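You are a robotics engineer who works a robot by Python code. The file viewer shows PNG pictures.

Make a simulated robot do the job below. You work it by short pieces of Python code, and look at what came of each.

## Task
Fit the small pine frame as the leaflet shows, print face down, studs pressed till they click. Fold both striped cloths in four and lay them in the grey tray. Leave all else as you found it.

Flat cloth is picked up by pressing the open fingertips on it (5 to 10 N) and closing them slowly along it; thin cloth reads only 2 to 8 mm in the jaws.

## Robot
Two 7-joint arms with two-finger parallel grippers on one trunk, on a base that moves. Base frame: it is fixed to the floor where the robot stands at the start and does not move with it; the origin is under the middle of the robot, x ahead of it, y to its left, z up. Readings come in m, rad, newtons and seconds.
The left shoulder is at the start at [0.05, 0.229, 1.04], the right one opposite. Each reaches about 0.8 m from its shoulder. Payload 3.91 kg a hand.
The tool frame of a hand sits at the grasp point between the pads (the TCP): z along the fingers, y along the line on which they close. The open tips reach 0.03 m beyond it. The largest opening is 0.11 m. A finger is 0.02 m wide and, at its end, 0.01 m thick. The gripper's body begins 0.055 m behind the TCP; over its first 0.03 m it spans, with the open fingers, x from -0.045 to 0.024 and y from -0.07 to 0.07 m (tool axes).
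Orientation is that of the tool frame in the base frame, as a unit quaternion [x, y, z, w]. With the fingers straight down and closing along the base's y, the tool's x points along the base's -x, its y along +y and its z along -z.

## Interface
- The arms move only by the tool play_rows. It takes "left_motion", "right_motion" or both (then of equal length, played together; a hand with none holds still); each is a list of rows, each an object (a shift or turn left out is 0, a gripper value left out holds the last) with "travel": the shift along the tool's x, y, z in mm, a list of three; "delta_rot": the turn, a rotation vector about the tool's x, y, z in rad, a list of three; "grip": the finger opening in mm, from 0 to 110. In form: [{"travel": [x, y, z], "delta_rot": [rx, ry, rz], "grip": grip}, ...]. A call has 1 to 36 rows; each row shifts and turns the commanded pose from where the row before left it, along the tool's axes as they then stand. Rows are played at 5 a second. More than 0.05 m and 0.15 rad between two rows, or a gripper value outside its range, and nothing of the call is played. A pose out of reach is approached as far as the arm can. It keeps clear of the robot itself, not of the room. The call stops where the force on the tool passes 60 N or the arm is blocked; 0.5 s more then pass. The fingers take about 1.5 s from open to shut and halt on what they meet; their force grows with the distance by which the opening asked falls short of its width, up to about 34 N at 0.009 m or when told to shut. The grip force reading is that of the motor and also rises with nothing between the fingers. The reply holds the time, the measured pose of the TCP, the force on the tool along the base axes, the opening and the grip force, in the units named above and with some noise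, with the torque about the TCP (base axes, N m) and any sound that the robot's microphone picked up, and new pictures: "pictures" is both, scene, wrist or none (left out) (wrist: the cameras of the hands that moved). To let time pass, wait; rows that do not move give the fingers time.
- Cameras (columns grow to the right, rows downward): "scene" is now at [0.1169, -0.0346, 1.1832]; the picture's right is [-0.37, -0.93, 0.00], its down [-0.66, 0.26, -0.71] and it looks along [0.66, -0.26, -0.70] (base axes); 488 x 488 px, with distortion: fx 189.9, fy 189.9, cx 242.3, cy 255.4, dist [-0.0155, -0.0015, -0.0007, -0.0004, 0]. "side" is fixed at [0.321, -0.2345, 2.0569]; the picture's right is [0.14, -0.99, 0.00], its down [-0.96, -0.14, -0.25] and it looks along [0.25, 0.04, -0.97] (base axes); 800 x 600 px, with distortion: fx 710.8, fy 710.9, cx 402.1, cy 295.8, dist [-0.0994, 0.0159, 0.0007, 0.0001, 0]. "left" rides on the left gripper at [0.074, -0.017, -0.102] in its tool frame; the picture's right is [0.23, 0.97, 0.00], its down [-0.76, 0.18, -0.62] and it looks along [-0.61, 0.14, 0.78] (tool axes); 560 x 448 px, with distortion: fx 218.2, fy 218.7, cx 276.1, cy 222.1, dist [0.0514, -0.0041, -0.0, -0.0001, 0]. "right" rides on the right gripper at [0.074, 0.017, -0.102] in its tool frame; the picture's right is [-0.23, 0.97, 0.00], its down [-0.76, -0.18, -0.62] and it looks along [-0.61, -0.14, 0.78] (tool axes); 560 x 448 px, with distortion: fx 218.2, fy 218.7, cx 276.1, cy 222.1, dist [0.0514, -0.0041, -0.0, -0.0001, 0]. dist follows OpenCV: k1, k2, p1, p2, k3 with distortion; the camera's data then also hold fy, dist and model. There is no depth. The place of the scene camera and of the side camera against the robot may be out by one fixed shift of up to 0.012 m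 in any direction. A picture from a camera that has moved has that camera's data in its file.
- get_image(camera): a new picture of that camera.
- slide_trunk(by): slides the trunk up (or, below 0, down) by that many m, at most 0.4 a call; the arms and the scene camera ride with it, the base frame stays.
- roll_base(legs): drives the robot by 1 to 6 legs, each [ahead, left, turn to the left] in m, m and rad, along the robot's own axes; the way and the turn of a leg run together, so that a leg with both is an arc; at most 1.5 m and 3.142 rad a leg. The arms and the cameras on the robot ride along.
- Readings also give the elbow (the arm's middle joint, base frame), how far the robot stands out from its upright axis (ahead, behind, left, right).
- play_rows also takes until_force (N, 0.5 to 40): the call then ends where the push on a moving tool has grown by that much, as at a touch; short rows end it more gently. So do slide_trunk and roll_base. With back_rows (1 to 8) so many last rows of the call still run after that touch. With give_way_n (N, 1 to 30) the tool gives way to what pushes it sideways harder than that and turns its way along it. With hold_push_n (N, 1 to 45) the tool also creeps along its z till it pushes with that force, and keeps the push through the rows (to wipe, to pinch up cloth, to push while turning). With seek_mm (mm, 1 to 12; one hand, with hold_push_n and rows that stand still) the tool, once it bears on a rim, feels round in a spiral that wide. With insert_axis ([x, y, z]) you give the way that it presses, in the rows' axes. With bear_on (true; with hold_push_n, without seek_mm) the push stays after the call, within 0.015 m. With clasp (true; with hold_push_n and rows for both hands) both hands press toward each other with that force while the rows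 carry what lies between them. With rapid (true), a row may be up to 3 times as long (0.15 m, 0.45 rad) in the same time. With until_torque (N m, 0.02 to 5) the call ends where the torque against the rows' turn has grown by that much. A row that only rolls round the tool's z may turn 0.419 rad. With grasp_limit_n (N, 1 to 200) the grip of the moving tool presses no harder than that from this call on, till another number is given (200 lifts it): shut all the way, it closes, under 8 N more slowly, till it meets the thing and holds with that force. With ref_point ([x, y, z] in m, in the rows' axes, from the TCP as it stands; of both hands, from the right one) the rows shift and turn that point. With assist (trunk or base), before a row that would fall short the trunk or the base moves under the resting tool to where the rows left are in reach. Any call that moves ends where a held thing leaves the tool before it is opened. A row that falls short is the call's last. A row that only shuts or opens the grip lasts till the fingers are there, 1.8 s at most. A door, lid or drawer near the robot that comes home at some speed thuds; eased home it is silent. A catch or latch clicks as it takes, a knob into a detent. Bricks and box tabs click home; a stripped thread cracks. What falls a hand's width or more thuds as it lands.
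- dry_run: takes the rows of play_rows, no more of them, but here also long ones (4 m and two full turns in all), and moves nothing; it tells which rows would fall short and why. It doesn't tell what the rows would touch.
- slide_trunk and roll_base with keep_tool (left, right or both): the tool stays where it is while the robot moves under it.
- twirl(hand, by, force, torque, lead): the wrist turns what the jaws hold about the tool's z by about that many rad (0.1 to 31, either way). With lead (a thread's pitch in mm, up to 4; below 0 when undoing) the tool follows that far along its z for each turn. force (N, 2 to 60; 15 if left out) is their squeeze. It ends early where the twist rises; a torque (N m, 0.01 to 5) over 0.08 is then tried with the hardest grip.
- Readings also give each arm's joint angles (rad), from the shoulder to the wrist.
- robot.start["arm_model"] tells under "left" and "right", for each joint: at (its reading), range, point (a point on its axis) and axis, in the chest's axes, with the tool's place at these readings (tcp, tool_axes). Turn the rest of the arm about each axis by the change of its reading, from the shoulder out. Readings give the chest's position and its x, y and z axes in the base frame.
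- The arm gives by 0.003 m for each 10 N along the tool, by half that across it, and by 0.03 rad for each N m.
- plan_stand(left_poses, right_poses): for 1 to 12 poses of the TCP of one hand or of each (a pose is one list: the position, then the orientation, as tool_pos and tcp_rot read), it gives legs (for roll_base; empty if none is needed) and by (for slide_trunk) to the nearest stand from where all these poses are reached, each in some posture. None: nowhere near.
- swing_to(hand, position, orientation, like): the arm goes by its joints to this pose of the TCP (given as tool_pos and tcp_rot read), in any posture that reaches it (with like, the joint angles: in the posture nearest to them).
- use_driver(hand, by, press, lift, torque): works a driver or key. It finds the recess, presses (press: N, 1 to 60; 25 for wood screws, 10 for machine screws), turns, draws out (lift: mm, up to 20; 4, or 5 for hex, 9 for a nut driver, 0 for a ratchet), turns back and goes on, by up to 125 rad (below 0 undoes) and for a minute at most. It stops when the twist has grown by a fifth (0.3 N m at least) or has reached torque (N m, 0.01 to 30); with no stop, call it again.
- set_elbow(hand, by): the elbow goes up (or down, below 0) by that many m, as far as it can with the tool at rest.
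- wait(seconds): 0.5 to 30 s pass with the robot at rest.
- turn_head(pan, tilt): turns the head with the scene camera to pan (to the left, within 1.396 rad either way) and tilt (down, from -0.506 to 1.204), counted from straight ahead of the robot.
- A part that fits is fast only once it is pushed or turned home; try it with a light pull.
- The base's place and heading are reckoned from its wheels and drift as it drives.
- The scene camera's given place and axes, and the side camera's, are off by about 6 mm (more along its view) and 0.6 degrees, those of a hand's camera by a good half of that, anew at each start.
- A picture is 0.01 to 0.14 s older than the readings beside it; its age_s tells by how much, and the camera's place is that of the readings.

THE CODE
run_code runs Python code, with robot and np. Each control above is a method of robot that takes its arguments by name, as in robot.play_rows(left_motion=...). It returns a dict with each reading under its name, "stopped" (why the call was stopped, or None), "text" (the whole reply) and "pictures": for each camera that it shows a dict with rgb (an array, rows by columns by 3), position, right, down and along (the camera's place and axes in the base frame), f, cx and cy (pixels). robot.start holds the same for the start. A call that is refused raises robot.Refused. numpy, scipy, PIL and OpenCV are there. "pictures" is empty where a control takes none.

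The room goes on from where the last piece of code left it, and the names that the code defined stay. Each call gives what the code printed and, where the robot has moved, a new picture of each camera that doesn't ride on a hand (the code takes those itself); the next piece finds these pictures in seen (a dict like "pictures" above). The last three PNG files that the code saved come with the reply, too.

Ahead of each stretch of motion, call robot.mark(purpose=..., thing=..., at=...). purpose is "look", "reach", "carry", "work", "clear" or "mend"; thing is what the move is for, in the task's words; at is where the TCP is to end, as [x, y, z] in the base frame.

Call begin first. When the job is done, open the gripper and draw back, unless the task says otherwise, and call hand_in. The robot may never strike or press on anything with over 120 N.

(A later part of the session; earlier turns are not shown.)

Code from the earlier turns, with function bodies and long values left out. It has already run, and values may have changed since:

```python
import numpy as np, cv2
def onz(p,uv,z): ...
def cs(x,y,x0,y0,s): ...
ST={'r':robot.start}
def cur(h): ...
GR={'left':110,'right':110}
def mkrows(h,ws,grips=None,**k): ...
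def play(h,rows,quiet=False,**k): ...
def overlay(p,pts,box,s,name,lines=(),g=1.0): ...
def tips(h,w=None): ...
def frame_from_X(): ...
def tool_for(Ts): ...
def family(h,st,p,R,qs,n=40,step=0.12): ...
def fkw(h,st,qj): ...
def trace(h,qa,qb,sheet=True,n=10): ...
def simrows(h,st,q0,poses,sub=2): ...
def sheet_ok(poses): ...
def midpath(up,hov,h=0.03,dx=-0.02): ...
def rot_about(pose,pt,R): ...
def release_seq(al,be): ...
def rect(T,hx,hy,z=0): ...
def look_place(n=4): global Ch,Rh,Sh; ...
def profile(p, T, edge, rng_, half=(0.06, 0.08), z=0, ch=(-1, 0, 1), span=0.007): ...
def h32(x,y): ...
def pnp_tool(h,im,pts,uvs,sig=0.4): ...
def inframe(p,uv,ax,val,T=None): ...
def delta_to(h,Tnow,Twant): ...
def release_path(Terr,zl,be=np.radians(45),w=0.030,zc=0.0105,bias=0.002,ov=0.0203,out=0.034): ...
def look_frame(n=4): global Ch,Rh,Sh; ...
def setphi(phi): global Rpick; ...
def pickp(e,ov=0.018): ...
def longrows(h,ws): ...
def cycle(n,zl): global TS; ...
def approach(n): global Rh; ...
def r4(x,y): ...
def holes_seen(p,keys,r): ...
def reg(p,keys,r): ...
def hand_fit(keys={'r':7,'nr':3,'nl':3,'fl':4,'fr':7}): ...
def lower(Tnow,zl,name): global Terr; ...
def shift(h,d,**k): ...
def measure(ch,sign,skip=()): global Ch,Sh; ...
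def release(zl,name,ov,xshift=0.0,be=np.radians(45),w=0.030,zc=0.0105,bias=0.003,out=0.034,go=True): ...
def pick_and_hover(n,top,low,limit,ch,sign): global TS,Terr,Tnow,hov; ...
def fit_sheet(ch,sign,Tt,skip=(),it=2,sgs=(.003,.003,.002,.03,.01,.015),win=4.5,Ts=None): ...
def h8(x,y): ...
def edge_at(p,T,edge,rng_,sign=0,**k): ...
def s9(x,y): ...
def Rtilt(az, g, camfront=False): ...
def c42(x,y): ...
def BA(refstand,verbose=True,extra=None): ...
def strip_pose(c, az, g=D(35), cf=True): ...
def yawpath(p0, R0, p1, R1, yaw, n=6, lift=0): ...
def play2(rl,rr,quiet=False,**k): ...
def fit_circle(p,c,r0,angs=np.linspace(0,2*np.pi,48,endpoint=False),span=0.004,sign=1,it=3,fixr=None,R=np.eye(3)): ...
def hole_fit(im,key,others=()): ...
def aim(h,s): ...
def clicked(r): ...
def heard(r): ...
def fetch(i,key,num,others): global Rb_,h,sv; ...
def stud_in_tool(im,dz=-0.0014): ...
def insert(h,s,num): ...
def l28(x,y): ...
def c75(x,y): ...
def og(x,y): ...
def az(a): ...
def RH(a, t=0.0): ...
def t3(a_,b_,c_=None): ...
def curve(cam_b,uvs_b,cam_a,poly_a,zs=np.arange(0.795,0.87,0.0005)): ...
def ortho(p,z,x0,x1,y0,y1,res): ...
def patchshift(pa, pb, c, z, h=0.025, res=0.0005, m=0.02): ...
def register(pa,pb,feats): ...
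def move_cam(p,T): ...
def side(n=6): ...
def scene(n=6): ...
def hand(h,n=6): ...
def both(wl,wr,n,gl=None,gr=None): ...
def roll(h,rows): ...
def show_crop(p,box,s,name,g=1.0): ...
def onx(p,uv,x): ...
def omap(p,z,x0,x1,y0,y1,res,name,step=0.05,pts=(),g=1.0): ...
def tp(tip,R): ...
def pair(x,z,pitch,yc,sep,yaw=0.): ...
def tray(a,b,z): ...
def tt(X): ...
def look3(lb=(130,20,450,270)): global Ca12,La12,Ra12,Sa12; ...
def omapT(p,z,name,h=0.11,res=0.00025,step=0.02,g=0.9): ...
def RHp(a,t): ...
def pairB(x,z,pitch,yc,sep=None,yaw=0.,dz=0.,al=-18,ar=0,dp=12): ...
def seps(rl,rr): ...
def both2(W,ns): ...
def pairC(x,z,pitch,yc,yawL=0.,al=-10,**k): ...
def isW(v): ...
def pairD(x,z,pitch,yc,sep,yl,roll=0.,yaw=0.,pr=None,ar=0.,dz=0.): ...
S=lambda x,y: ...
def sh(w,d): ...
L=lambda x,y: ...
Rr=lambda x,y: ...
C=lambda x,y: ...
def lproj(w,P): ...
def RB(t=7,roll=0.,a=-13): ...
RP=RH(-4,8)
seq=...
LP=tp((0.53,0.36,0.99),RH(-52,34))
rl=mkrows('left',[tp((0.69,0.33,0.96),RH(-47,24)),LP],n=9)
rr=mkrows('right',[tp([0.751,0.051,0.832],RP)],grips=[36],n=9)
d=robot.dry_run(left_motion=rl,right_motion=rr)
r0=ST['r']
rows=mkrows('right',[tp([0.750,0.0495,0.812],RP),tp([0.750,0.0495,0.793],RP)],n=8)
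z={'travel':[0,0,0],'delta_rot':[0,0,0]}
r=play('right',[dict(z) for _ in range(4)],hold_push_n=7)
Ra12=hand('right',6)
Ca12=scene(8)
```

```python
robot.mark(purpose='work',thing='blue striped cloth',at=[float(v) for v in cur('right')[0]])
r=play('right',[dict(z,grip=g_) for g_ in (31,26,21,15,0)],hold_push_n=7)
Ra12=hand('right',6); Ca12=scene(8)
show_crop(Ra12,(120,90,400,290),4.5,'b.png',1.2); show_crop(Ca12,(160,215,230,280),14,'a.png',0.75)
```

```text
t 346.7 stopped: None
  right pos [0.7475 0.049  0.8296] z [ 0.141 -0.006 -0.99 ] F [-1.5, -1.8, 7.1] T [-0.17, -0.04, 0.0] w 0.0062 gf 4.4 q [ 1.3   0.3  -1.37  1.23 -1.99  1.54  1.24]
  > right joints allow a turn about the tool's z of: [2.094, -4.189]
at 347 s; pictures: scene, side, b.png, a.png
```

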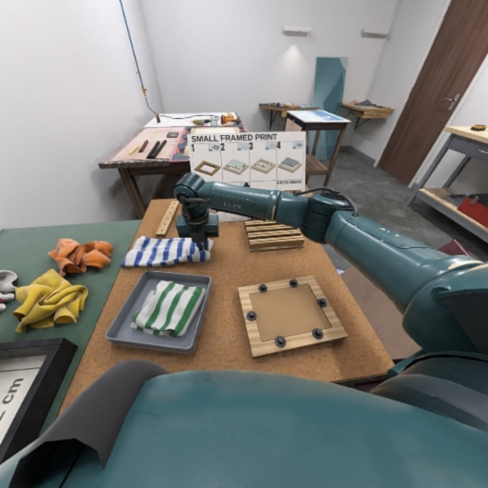

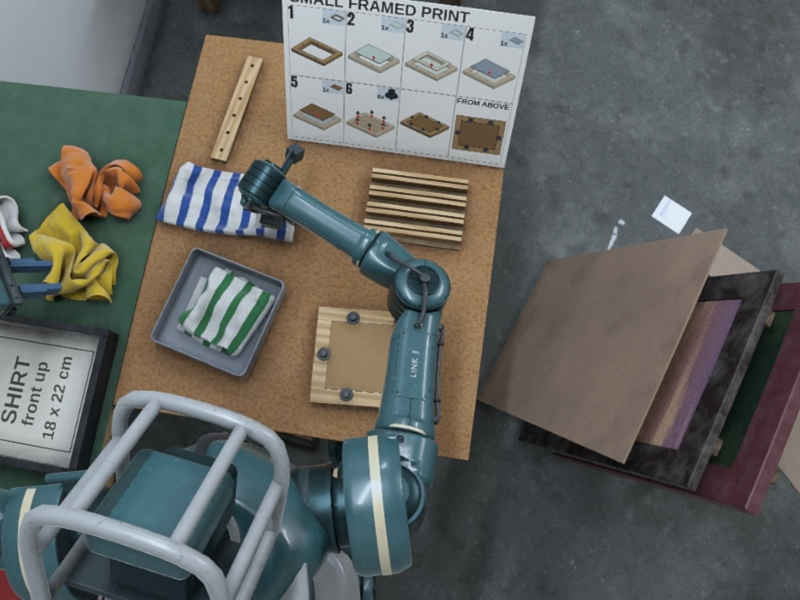

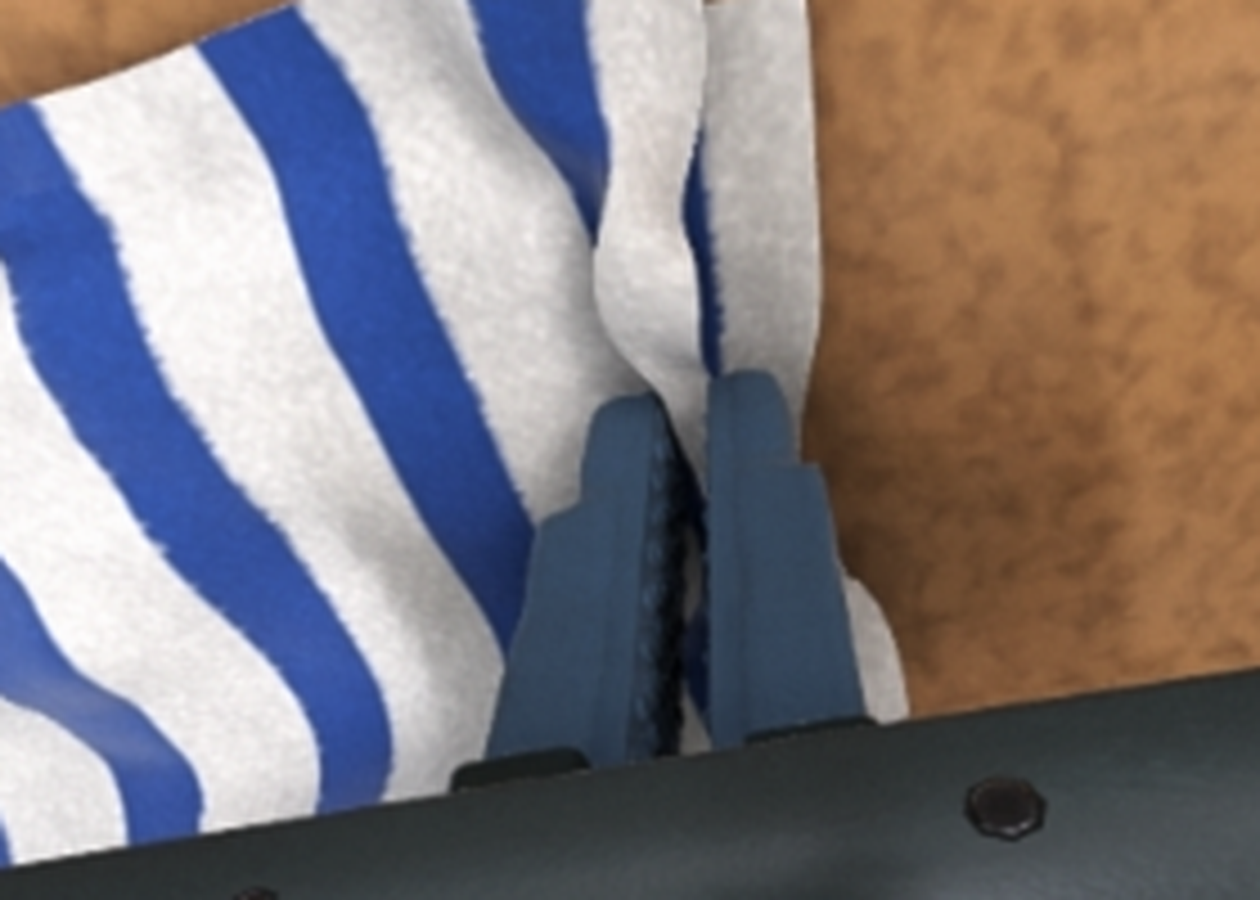

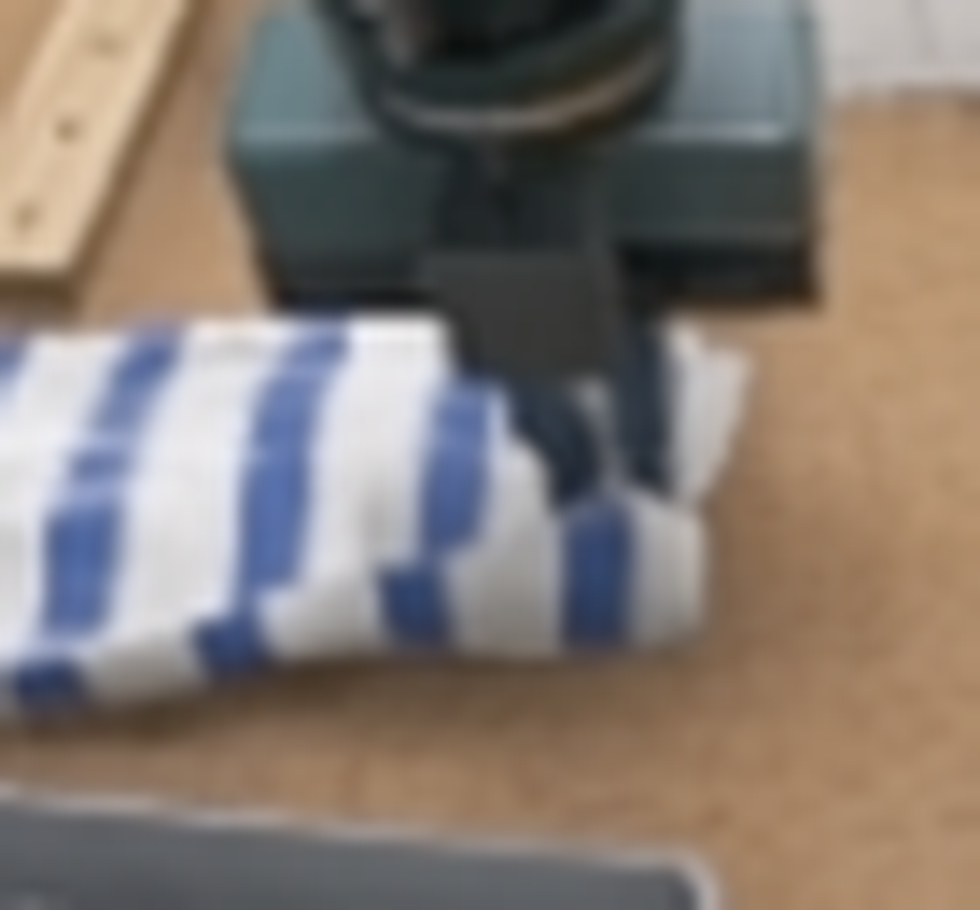

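```python
print(r['text'][-900:])
r=play('right',[dict(z,grip=0),dict(z,grip=0)])
Ra12=hand('right',6); Ca12=scene(8)
show_crop(Ra12,(120,90,400,290),4.5,'b.png',1.2); show_crop(Ca12,(160,215,230,280),14,'a.png',0.75)
```

```text
1.06]
left_ft_torque: [0.08, 0.1, -0.03]
left_grip_width: 0.0312
left_finger_force: 0.0
left_joint angles: [1.766, 1.347, -1.532, 1.911, -1.124, 1.281, -0.607]
left_elbow: [0.1709, 0.5279, 1.111]
right_tool_pos: [0.7475, 0.049, 0.8296]
right_tcp_rot: [0.997, -0.039, 0.071, 0.0]
right_force: [-1.5, -1.8, 7.1]
right_mean force: [-1.38, -1.88, 7.02]
right_ft_torque: [-0.17, -0.04, 0.0]
right_grip_width: 0.0062
right_finger_force: 4.4
right_joint angles: [1.302, 0.297, -1.37, 1.225, -1.986, 1.545, 1.241]
right_elbow: [0.5849, -0.2181, 1.016]
right joints allow a turn about the tool's z of: [2.094, -4.189]
trunk travel left (down, up): [-0.313, 0.19]
robot x, y, heading: [0.1758, -0.0192, 0.266]
stands out: [0.64, 0.3, 0.59, 0.37]
chest position: [0.1753, -0.0161, 1.0925]
chest axes: [[0.9656, 0.2599, 0.0008], [-0.2599, 0.9656, 0.0001], [-0.0008, -0.0003, 1.0]]
head pan, tilt: [-0.377, 0.782]
t 347.2 stopped: None
  right pos [0.7475 0.049  0.8296] z [ 0.141 -0.006 -0.99 ] F [-1.5, -1.9, 7.1] T [-0.17, -0.02, 0.0] w 0.0062 gf 4.4 q [ 1.3   0.3  -1.37  1.23 -1.99  1.54  1.24]
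  > right joints allow a turn about the tool's z of: [2.094, -4.189]
at 347 s; pictures: scene, side, b.png, a.png
```

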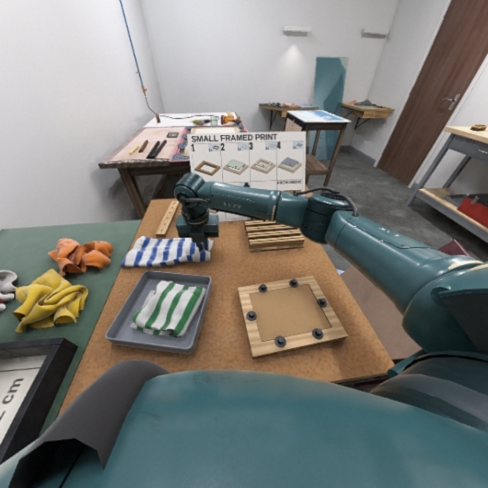

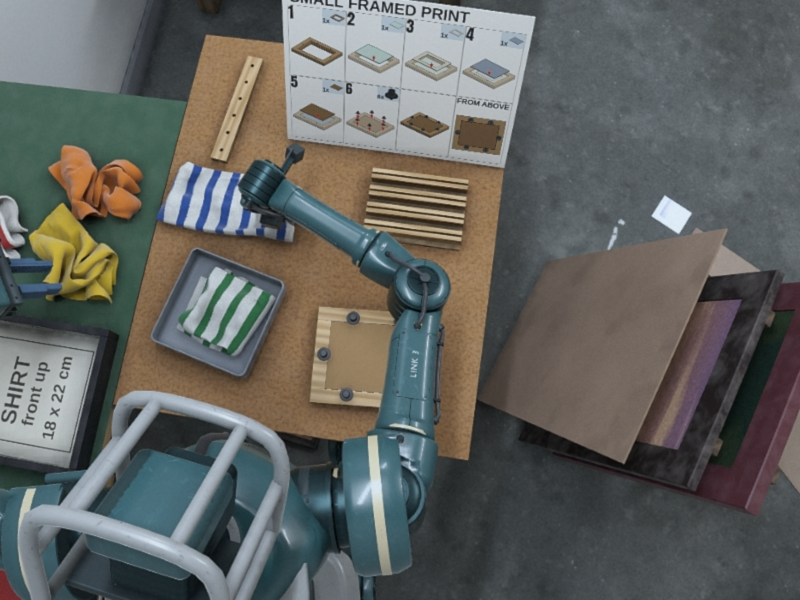

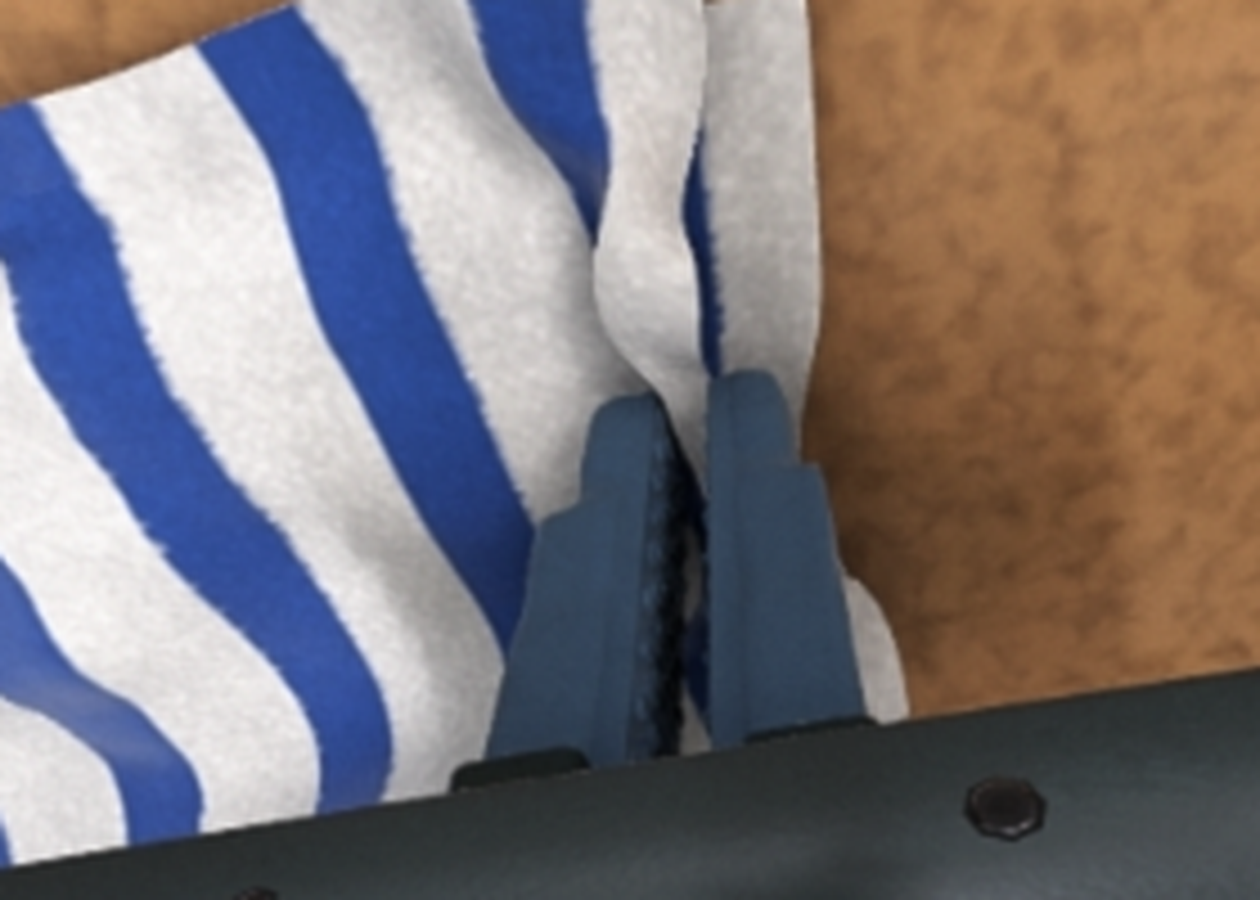

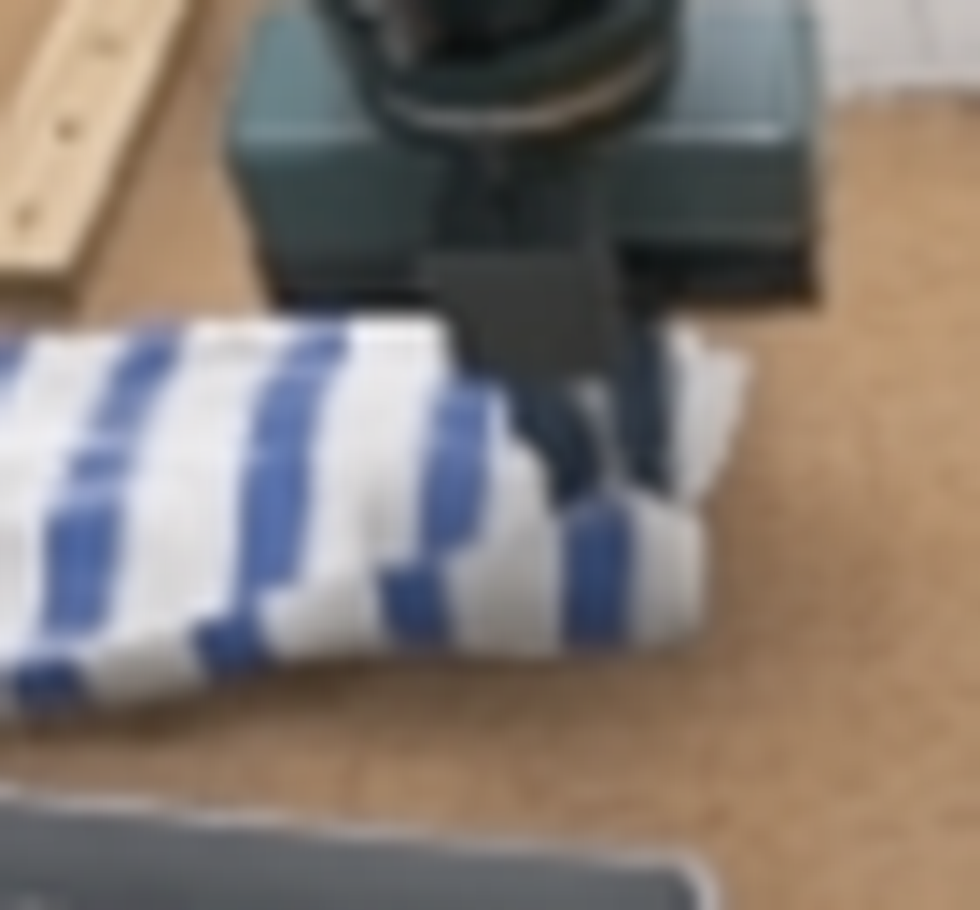

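```python
r=play('right',[{'travel':[0,0,-1.5],'delta_rot':[0,0,0],'grip':0},dict(z,grip=0),dict(z,grip=0)])
Ra12=hand('right',4)
show_crop(Ra12,(120,90,400,290),4.5,'b.png',1.2)
```

```text
t 347.9 stopped: None
  right pos [0.7467 0.0492 0.8297] z [ 0.143 -0.008 -0.99 ] F [-0.3, -0.2, 2.9] T [-0.07, -0.14, -0.02] w 0.0023 gf 34.2 q [ 1.3   0.3  -1.37  1.23 -1.99  1.55  1.25]
  > right joints allow a turn about the tool's z of: [2.094, -4.189]
at 348 s; pictures: scene, side, b.png
```

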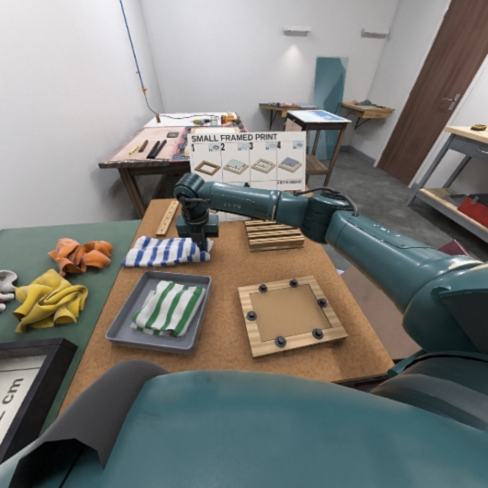

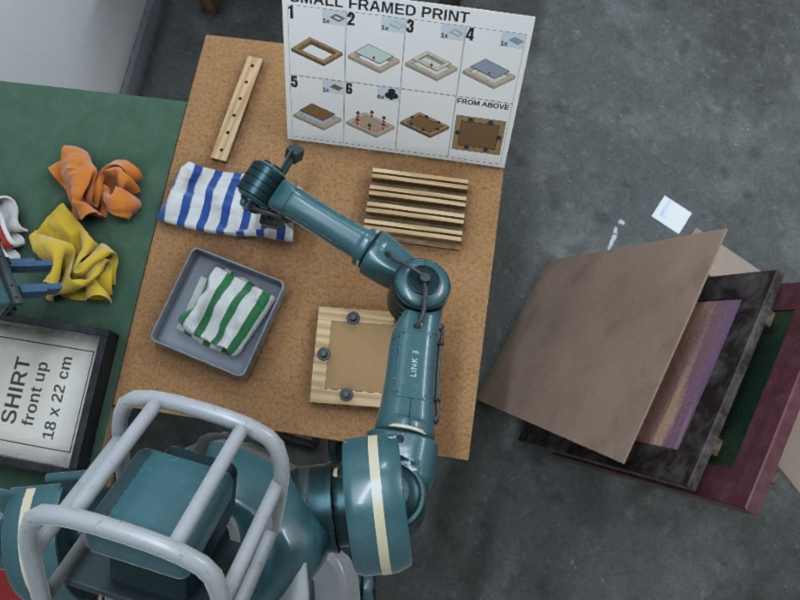

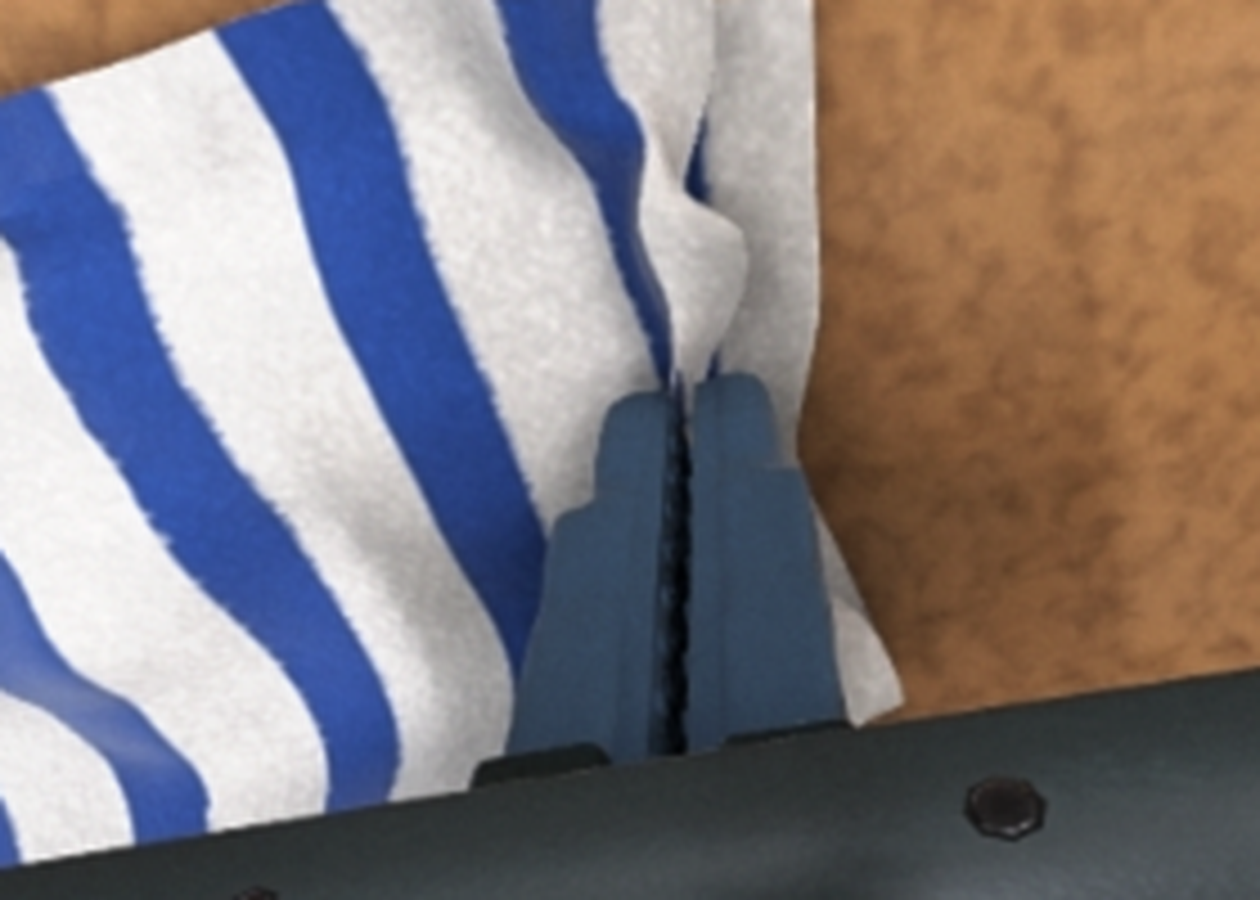

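```python
robot.mark(purpose='carry',thing='blue striped cloth',at=[float(v) for v in tp(tray(0,-0.064,1.09),RB(14,15))[0]])
r=play('right',mkrows('right',[tp([0.751,0.052,0.84],RB(8,5,-4))],v=0.1))
Ra12=hand('right',4); Ca12=scene(10); Sa12=side(4)
show_crop(Ra12,(120,90,400,290),4.5,'b.png',1.2); show_crop(Ca12,(140,205,230,280),13,'a.png',0.75)
```

```text
t 349.1 stopped: None
  right pos [0.7472 0.0504 0.8668] z [ 0.142  0.073 -0.987] F [-0.9, 0.7, -0.8] T [-0.07, -0.12, -0.04] w 0.0023 gf 34.8 q [ 1.34  0.34 -1.31  1.3  -1.94  1.56  1.24]
  > right joints allow a turn about the tool's z of: [2.094, -4.189]
at 349 s; pictures: scene, side, b.png, a.png
```

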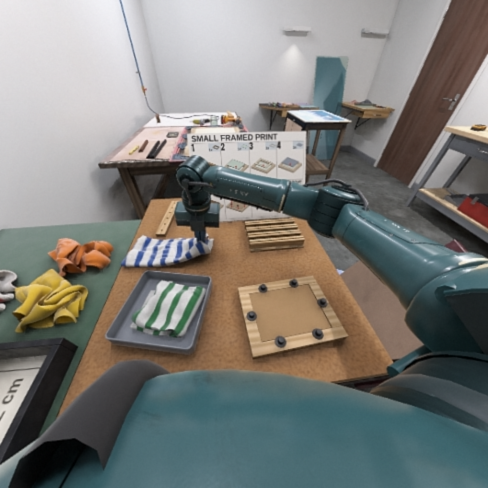

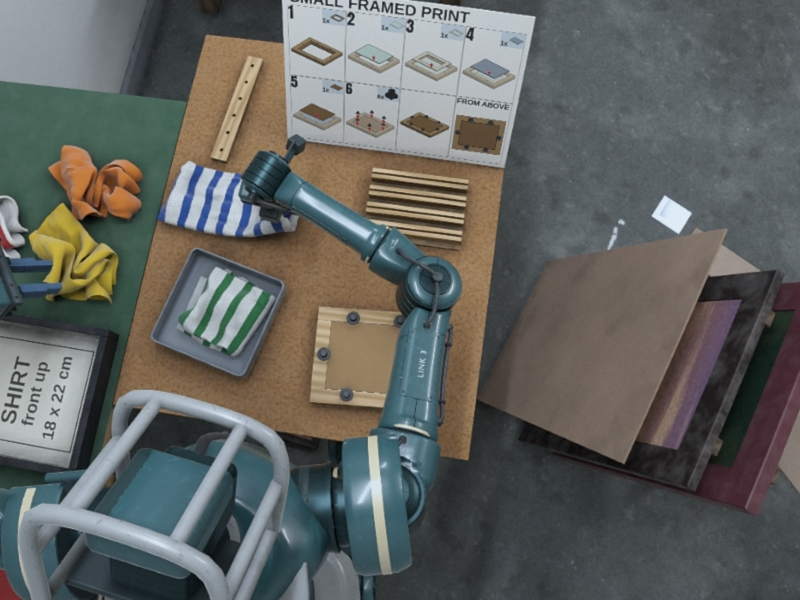

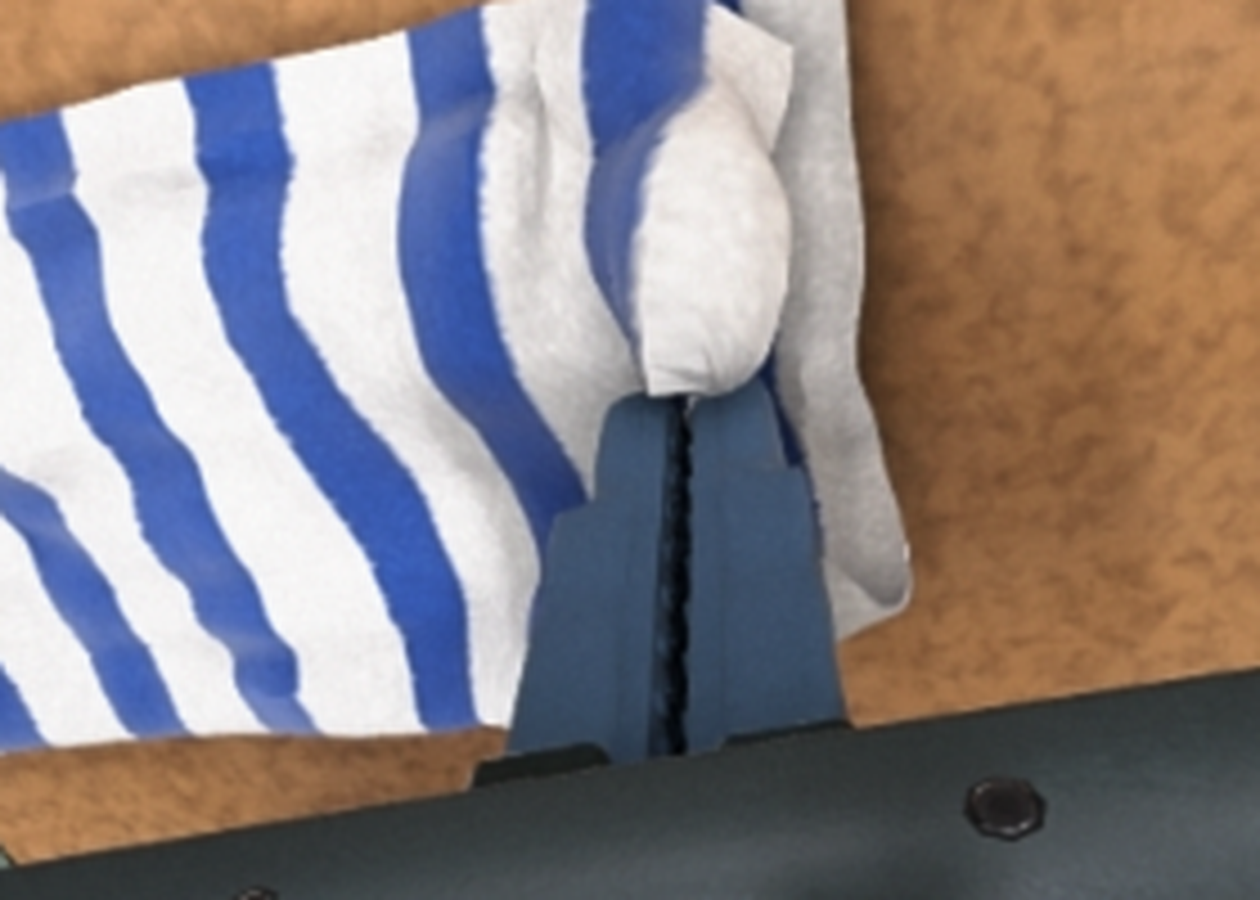

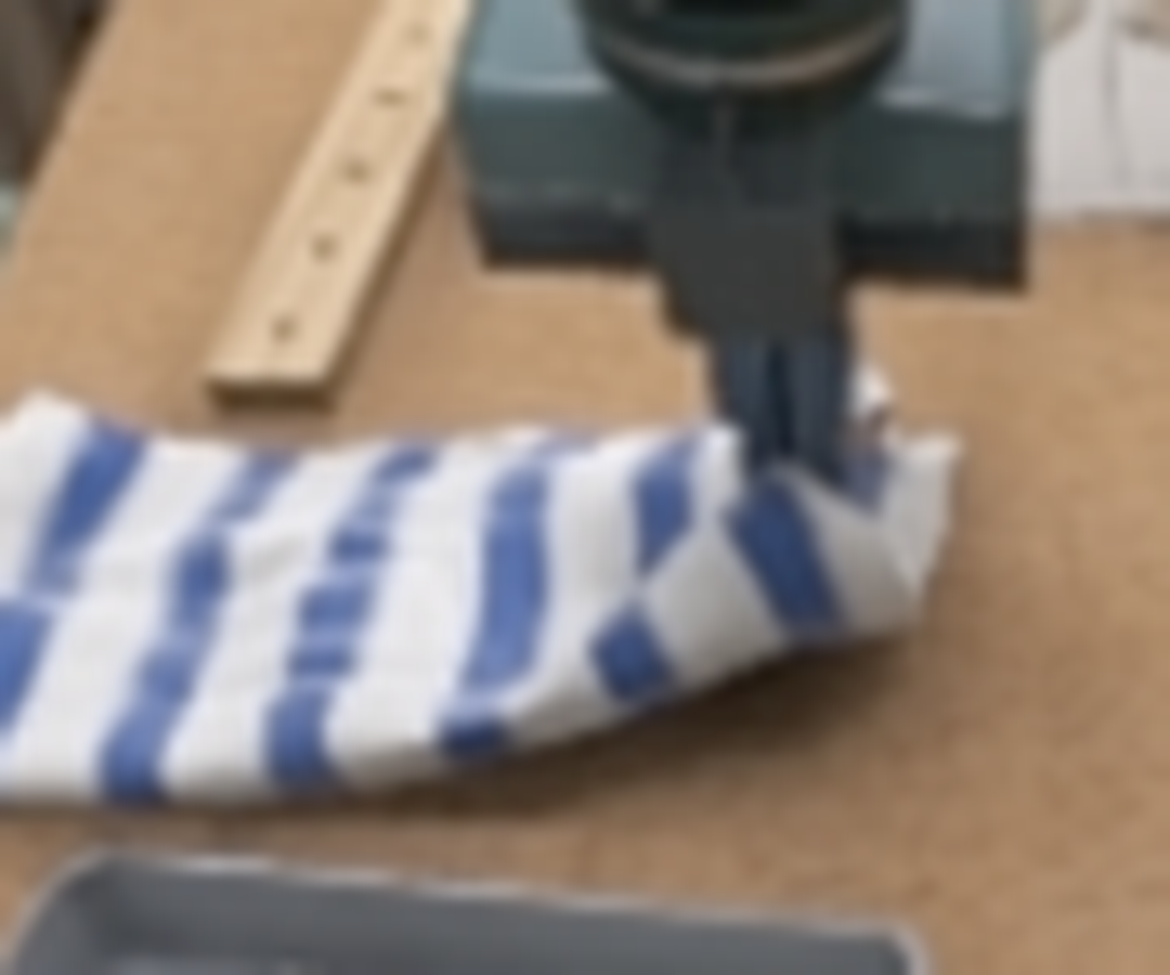

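```python
omap(Ra12,0.802,0.66,0.84,-0.02,0.16,0.0002,'a.png',step=0.02,g=1.1)
Rr=lambda x,y:(Ra12,cs(x,y,120,90,4.5))
for b in ((850,30),(863,250),(860,370),(885,480),(910,580)): print([np.round(onz(*Rr(*b),zz),3) for zz in (0.801,0.81)])
```

```text
[array([0.796, 0.019, 0.801]), array([0.797, 0.019, 0.81 ])]
[array([0.764, 0.023, 0.801]), array([0.766, 0.023, 0.81 ])]
[array([0.743, 0.028, 0.801]), array([0.746, 0.028, 0.81 ])]
[array([0.72 , 0.028, 0.801]), array([0.725, 0.027, 0.81 ])]
[array([0.697, 0.027, 0.801]), array([0.702, 0.027, 0.81 ])]
at 349 s; pictures: a.png
```

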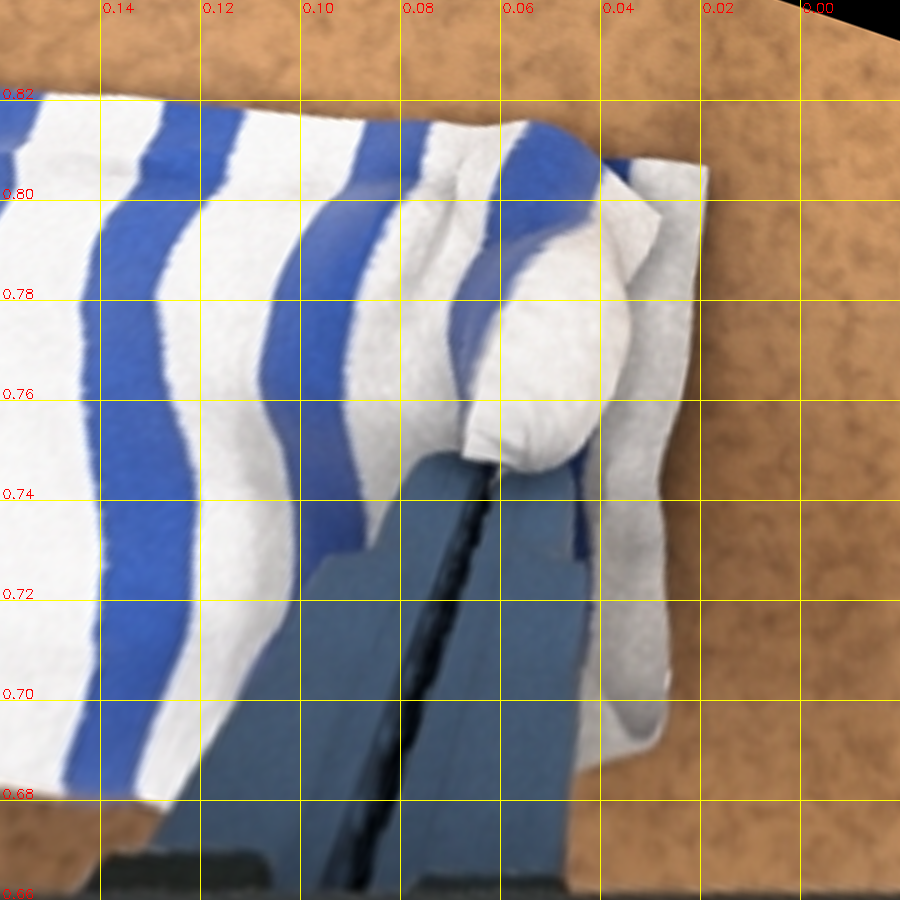

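```python
robot.mark(purpose='mend',thing='blue striped cloth',at=[0.747,0.058,0.829])
RQ=RB(7,-1.3,-4)
r=play('right',mkrows('right',[tp([0.750,0.055,0.809],RQ)],v=0.1),quiet=True)
rows=mkrows('right',[tp([0.750,0.0575,0.808],RQ)],n=4)
for row,g_ in zip(rows,(16,28,38,42)): row['grip']=g_
r=play('right',rows+[dict(z)])
Fb=np.array(r['right_force']); Tb=np.array(r['right_ft_torque'])
Ra12=hand('right',4); Ca12=scene(8)
T_=[np.array([t[0],t[1],0.801]) for t in tips('right')]; print(np.round(T_,3))
overlay(Ra12,T_,(120,90,400,290),4.5,'b.png',g=1.2); show_crop(Ca12,(140,205,230,280),13,'a.png',0.75)
```

```text
t 351.0 stopped: None
  right pos [0.7462 0.0577 0.8364] z [ 0.121 -0.03  -0.992] F [-1.0, 0.5, -0.3] T [-0.06, -0.14, 0.01] w 0.042 gf 0.1 q [ 1.32  0.25 -1.37  1.18 -1.96  1.58  1.23]
  > right joints allow a turn about the tool's z of: [2.094, -4.189]
[[0.758 0.035 0.801]
 [0.757 0.025 0.801]
 [0.761 0.077 0.801]
 [0.762 0.087 0.801]
 [0.738 0.037 0.801]
 [0.738 0.027 0.801]
 [0.741 0.078 0.801]
 [0.742 0.088 0.801]]
at 351 s; pictures: scene, side, b.png, a.png
```

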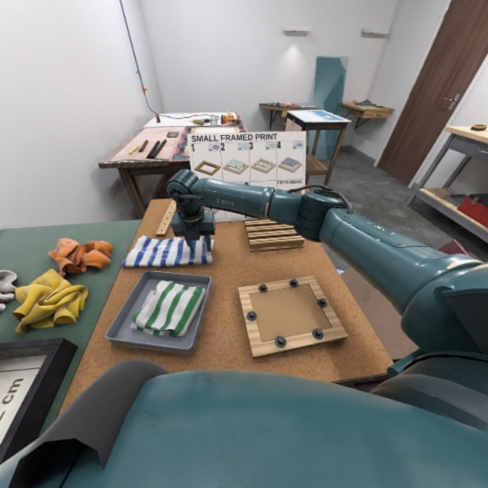

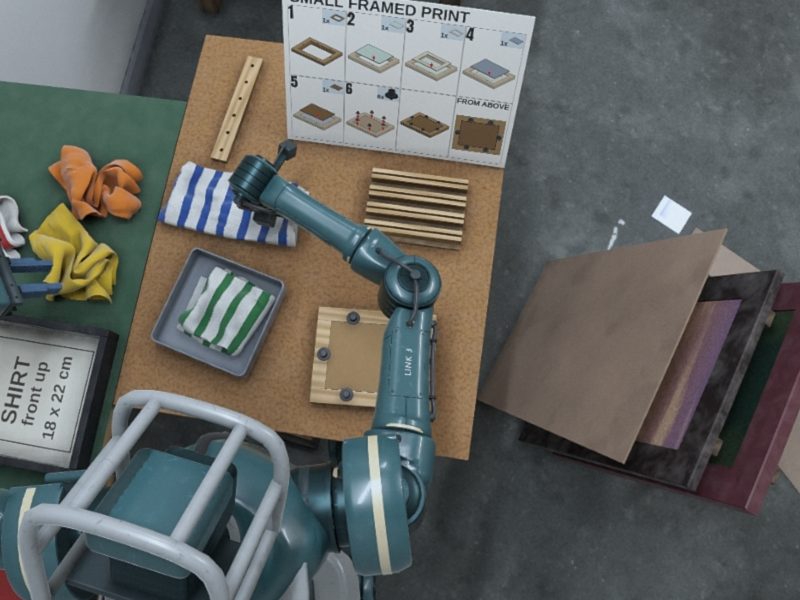

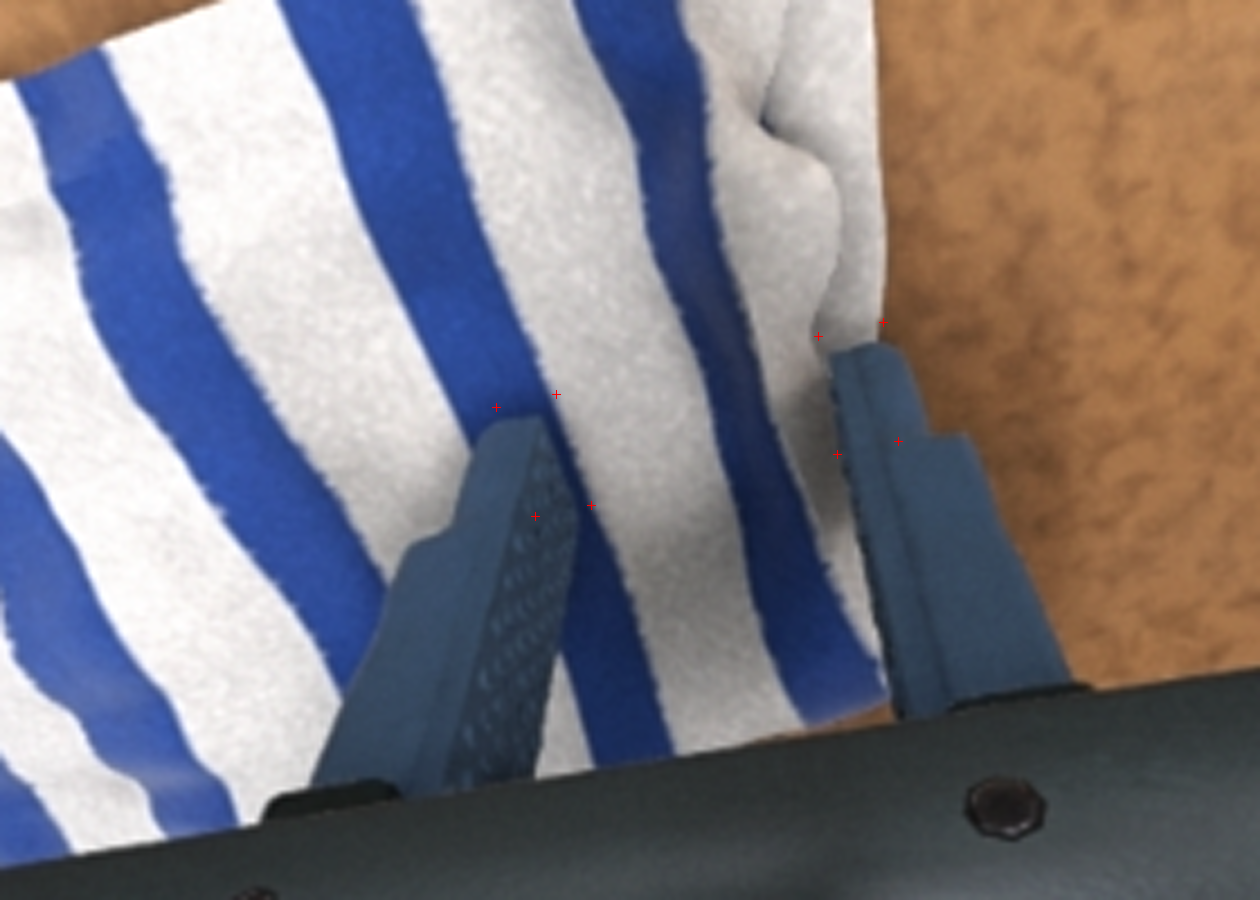

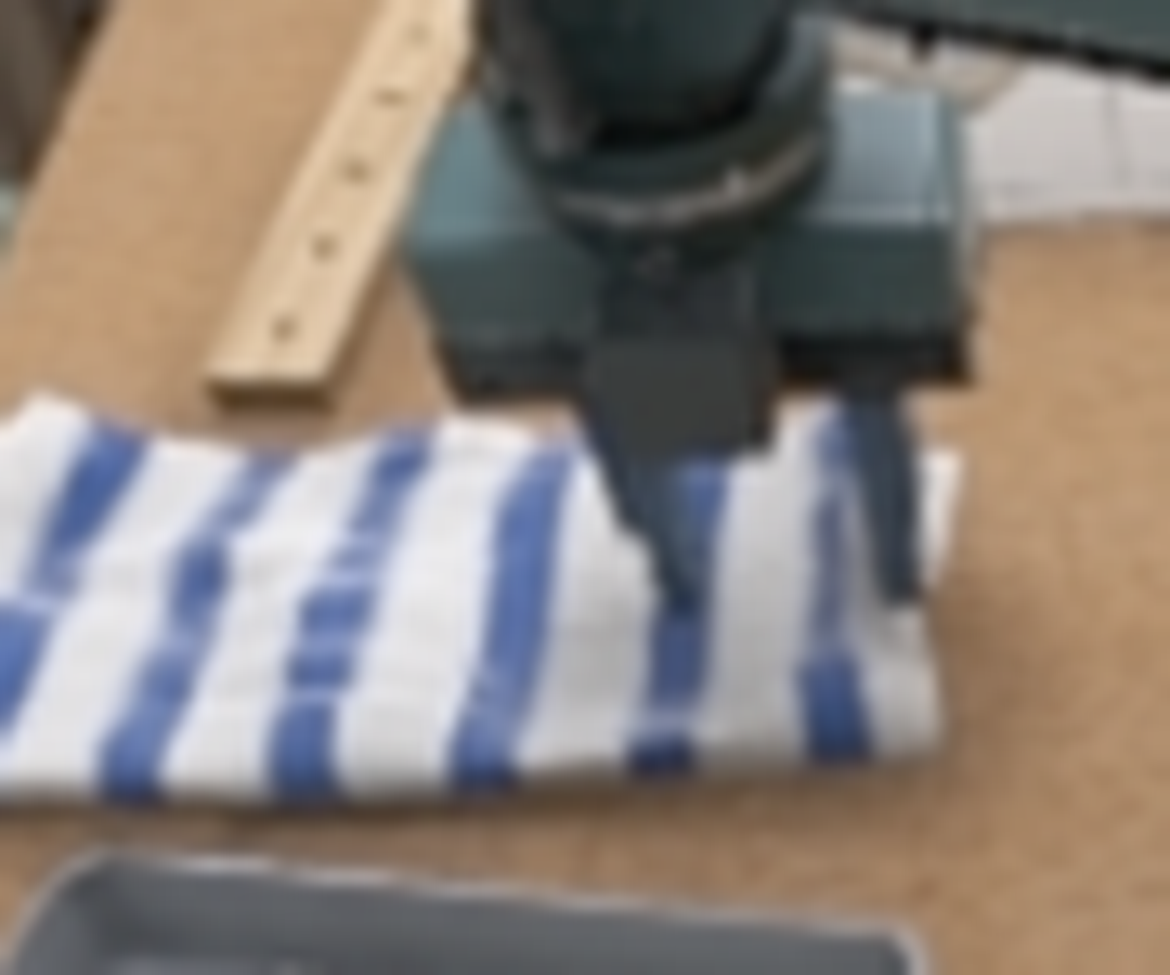

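```python
def bal(r):
    F=np.array(r['right_force'])-Fb; T=np.array(r['right_ft_torque'])-Tb
    print('dF',np.round(F,2),'dT',np.round(T,3),'y of load mm',round(1000*(T[0]-0.029*F[1])/F[2],1))
r=play('right',[dict(z) for _ in range(7)],hold_push_n=7); bal(r)
print(np.round(tips('right'),4))
```

```text
t 352.6 stopped: None
  right pos [0.7474 0.058  0.8298] z [ 0.119 -0.03  -0.992] F [-2.6, -1.7, 7.0] T [0.0, 0.02, 0.03] w 0.042 gf 0.1 q [ 1.31  0.25 -1.38  1.16 -1.97  1.56  1.22]
  > right joints allow a turn about the tool's z of: [2.094, -4.189]
dF [-1.6 -2.2  7.3] dT [0.06 0.16 0.02] y of load mm 17.0
[[0.7594 0.0355 0.8017]
 [0.7587 0.0255 0.8019]
 [0.7624 0.0774 0.8008]
 [0.7631 0.0873 0.8006]
 [0.7396 0.0368 0.7993]
 [0.7388 0.0269 0.7995]
 [0.7426 0.0787 0.7984]
 [0.7433 0.0887 0.7981]]
at 353 s; pictures: scene, side
```

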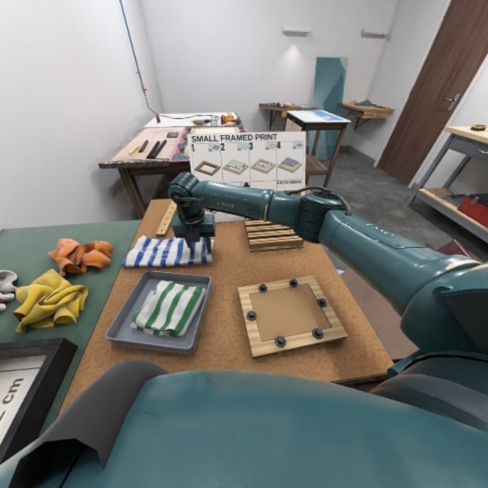

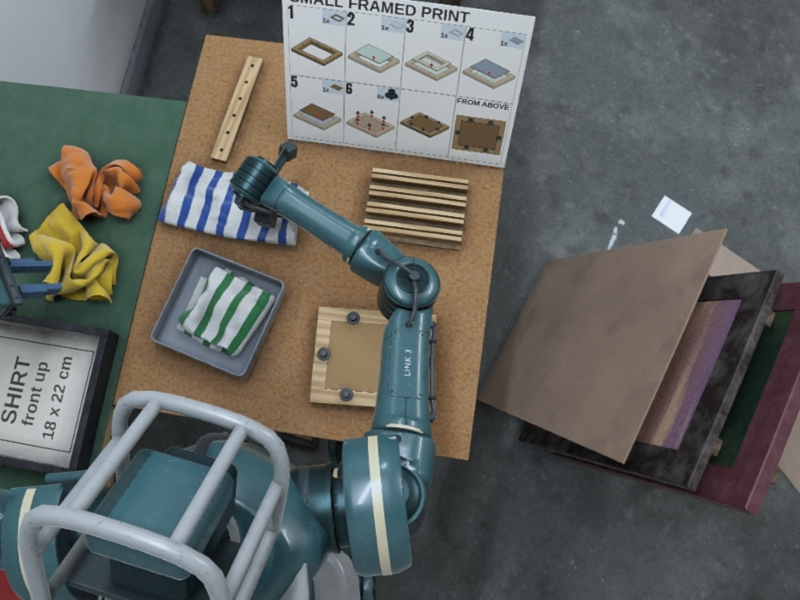

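```python
robot.mark(purpose='work',thing='blue striped cloth',at=[float(v) for v in cur('right')[0]])
r=play('right',[{'travel':[0,0,0],'delta_rot':[0.008,0,0]},dict(z),dict(z)],hold_push_n=7,ref_point=[0,0,0.029],quiet=True); bal(r)
r=play('right',[dict(z,grip=g_) for g_ in (36,30,24,18,12,0)],hold_push_n=6.5); bal(r)
Ra12=hand('right',4); Ca12=scene(8)
show_crop(Ra12,(120,90,400,290),4.5,'b.png',1.2); show_crop(Ca12,(140,205,230,280),13,'a.png',0.75)
```

```text
dF [-1.7 -2.1  7.5] dT [0.05 0.15 0.02] y of load mm 14.8
t 360.6 stopped: None
  right pos [0.7477 0.0577 0.8299] z [ 0.125 -0.028 -0.992] F [-0.9, -0.6, 6.0] T [-0.15, -0.02, 0.01] w 0.004 gf 4.2 q [ 1.31  0.25 -1.38  1.17 -1.97  1.56  1.22]
  > right joints allow a turn about the tool's z of: [2.094, -4.189]
dF [ 0.1 -1.1  6.3] dT [-0.09  0.12  0.  ] y of load mm -9.2
at 361 s; pictures: scene, side, b.png, a.png
```

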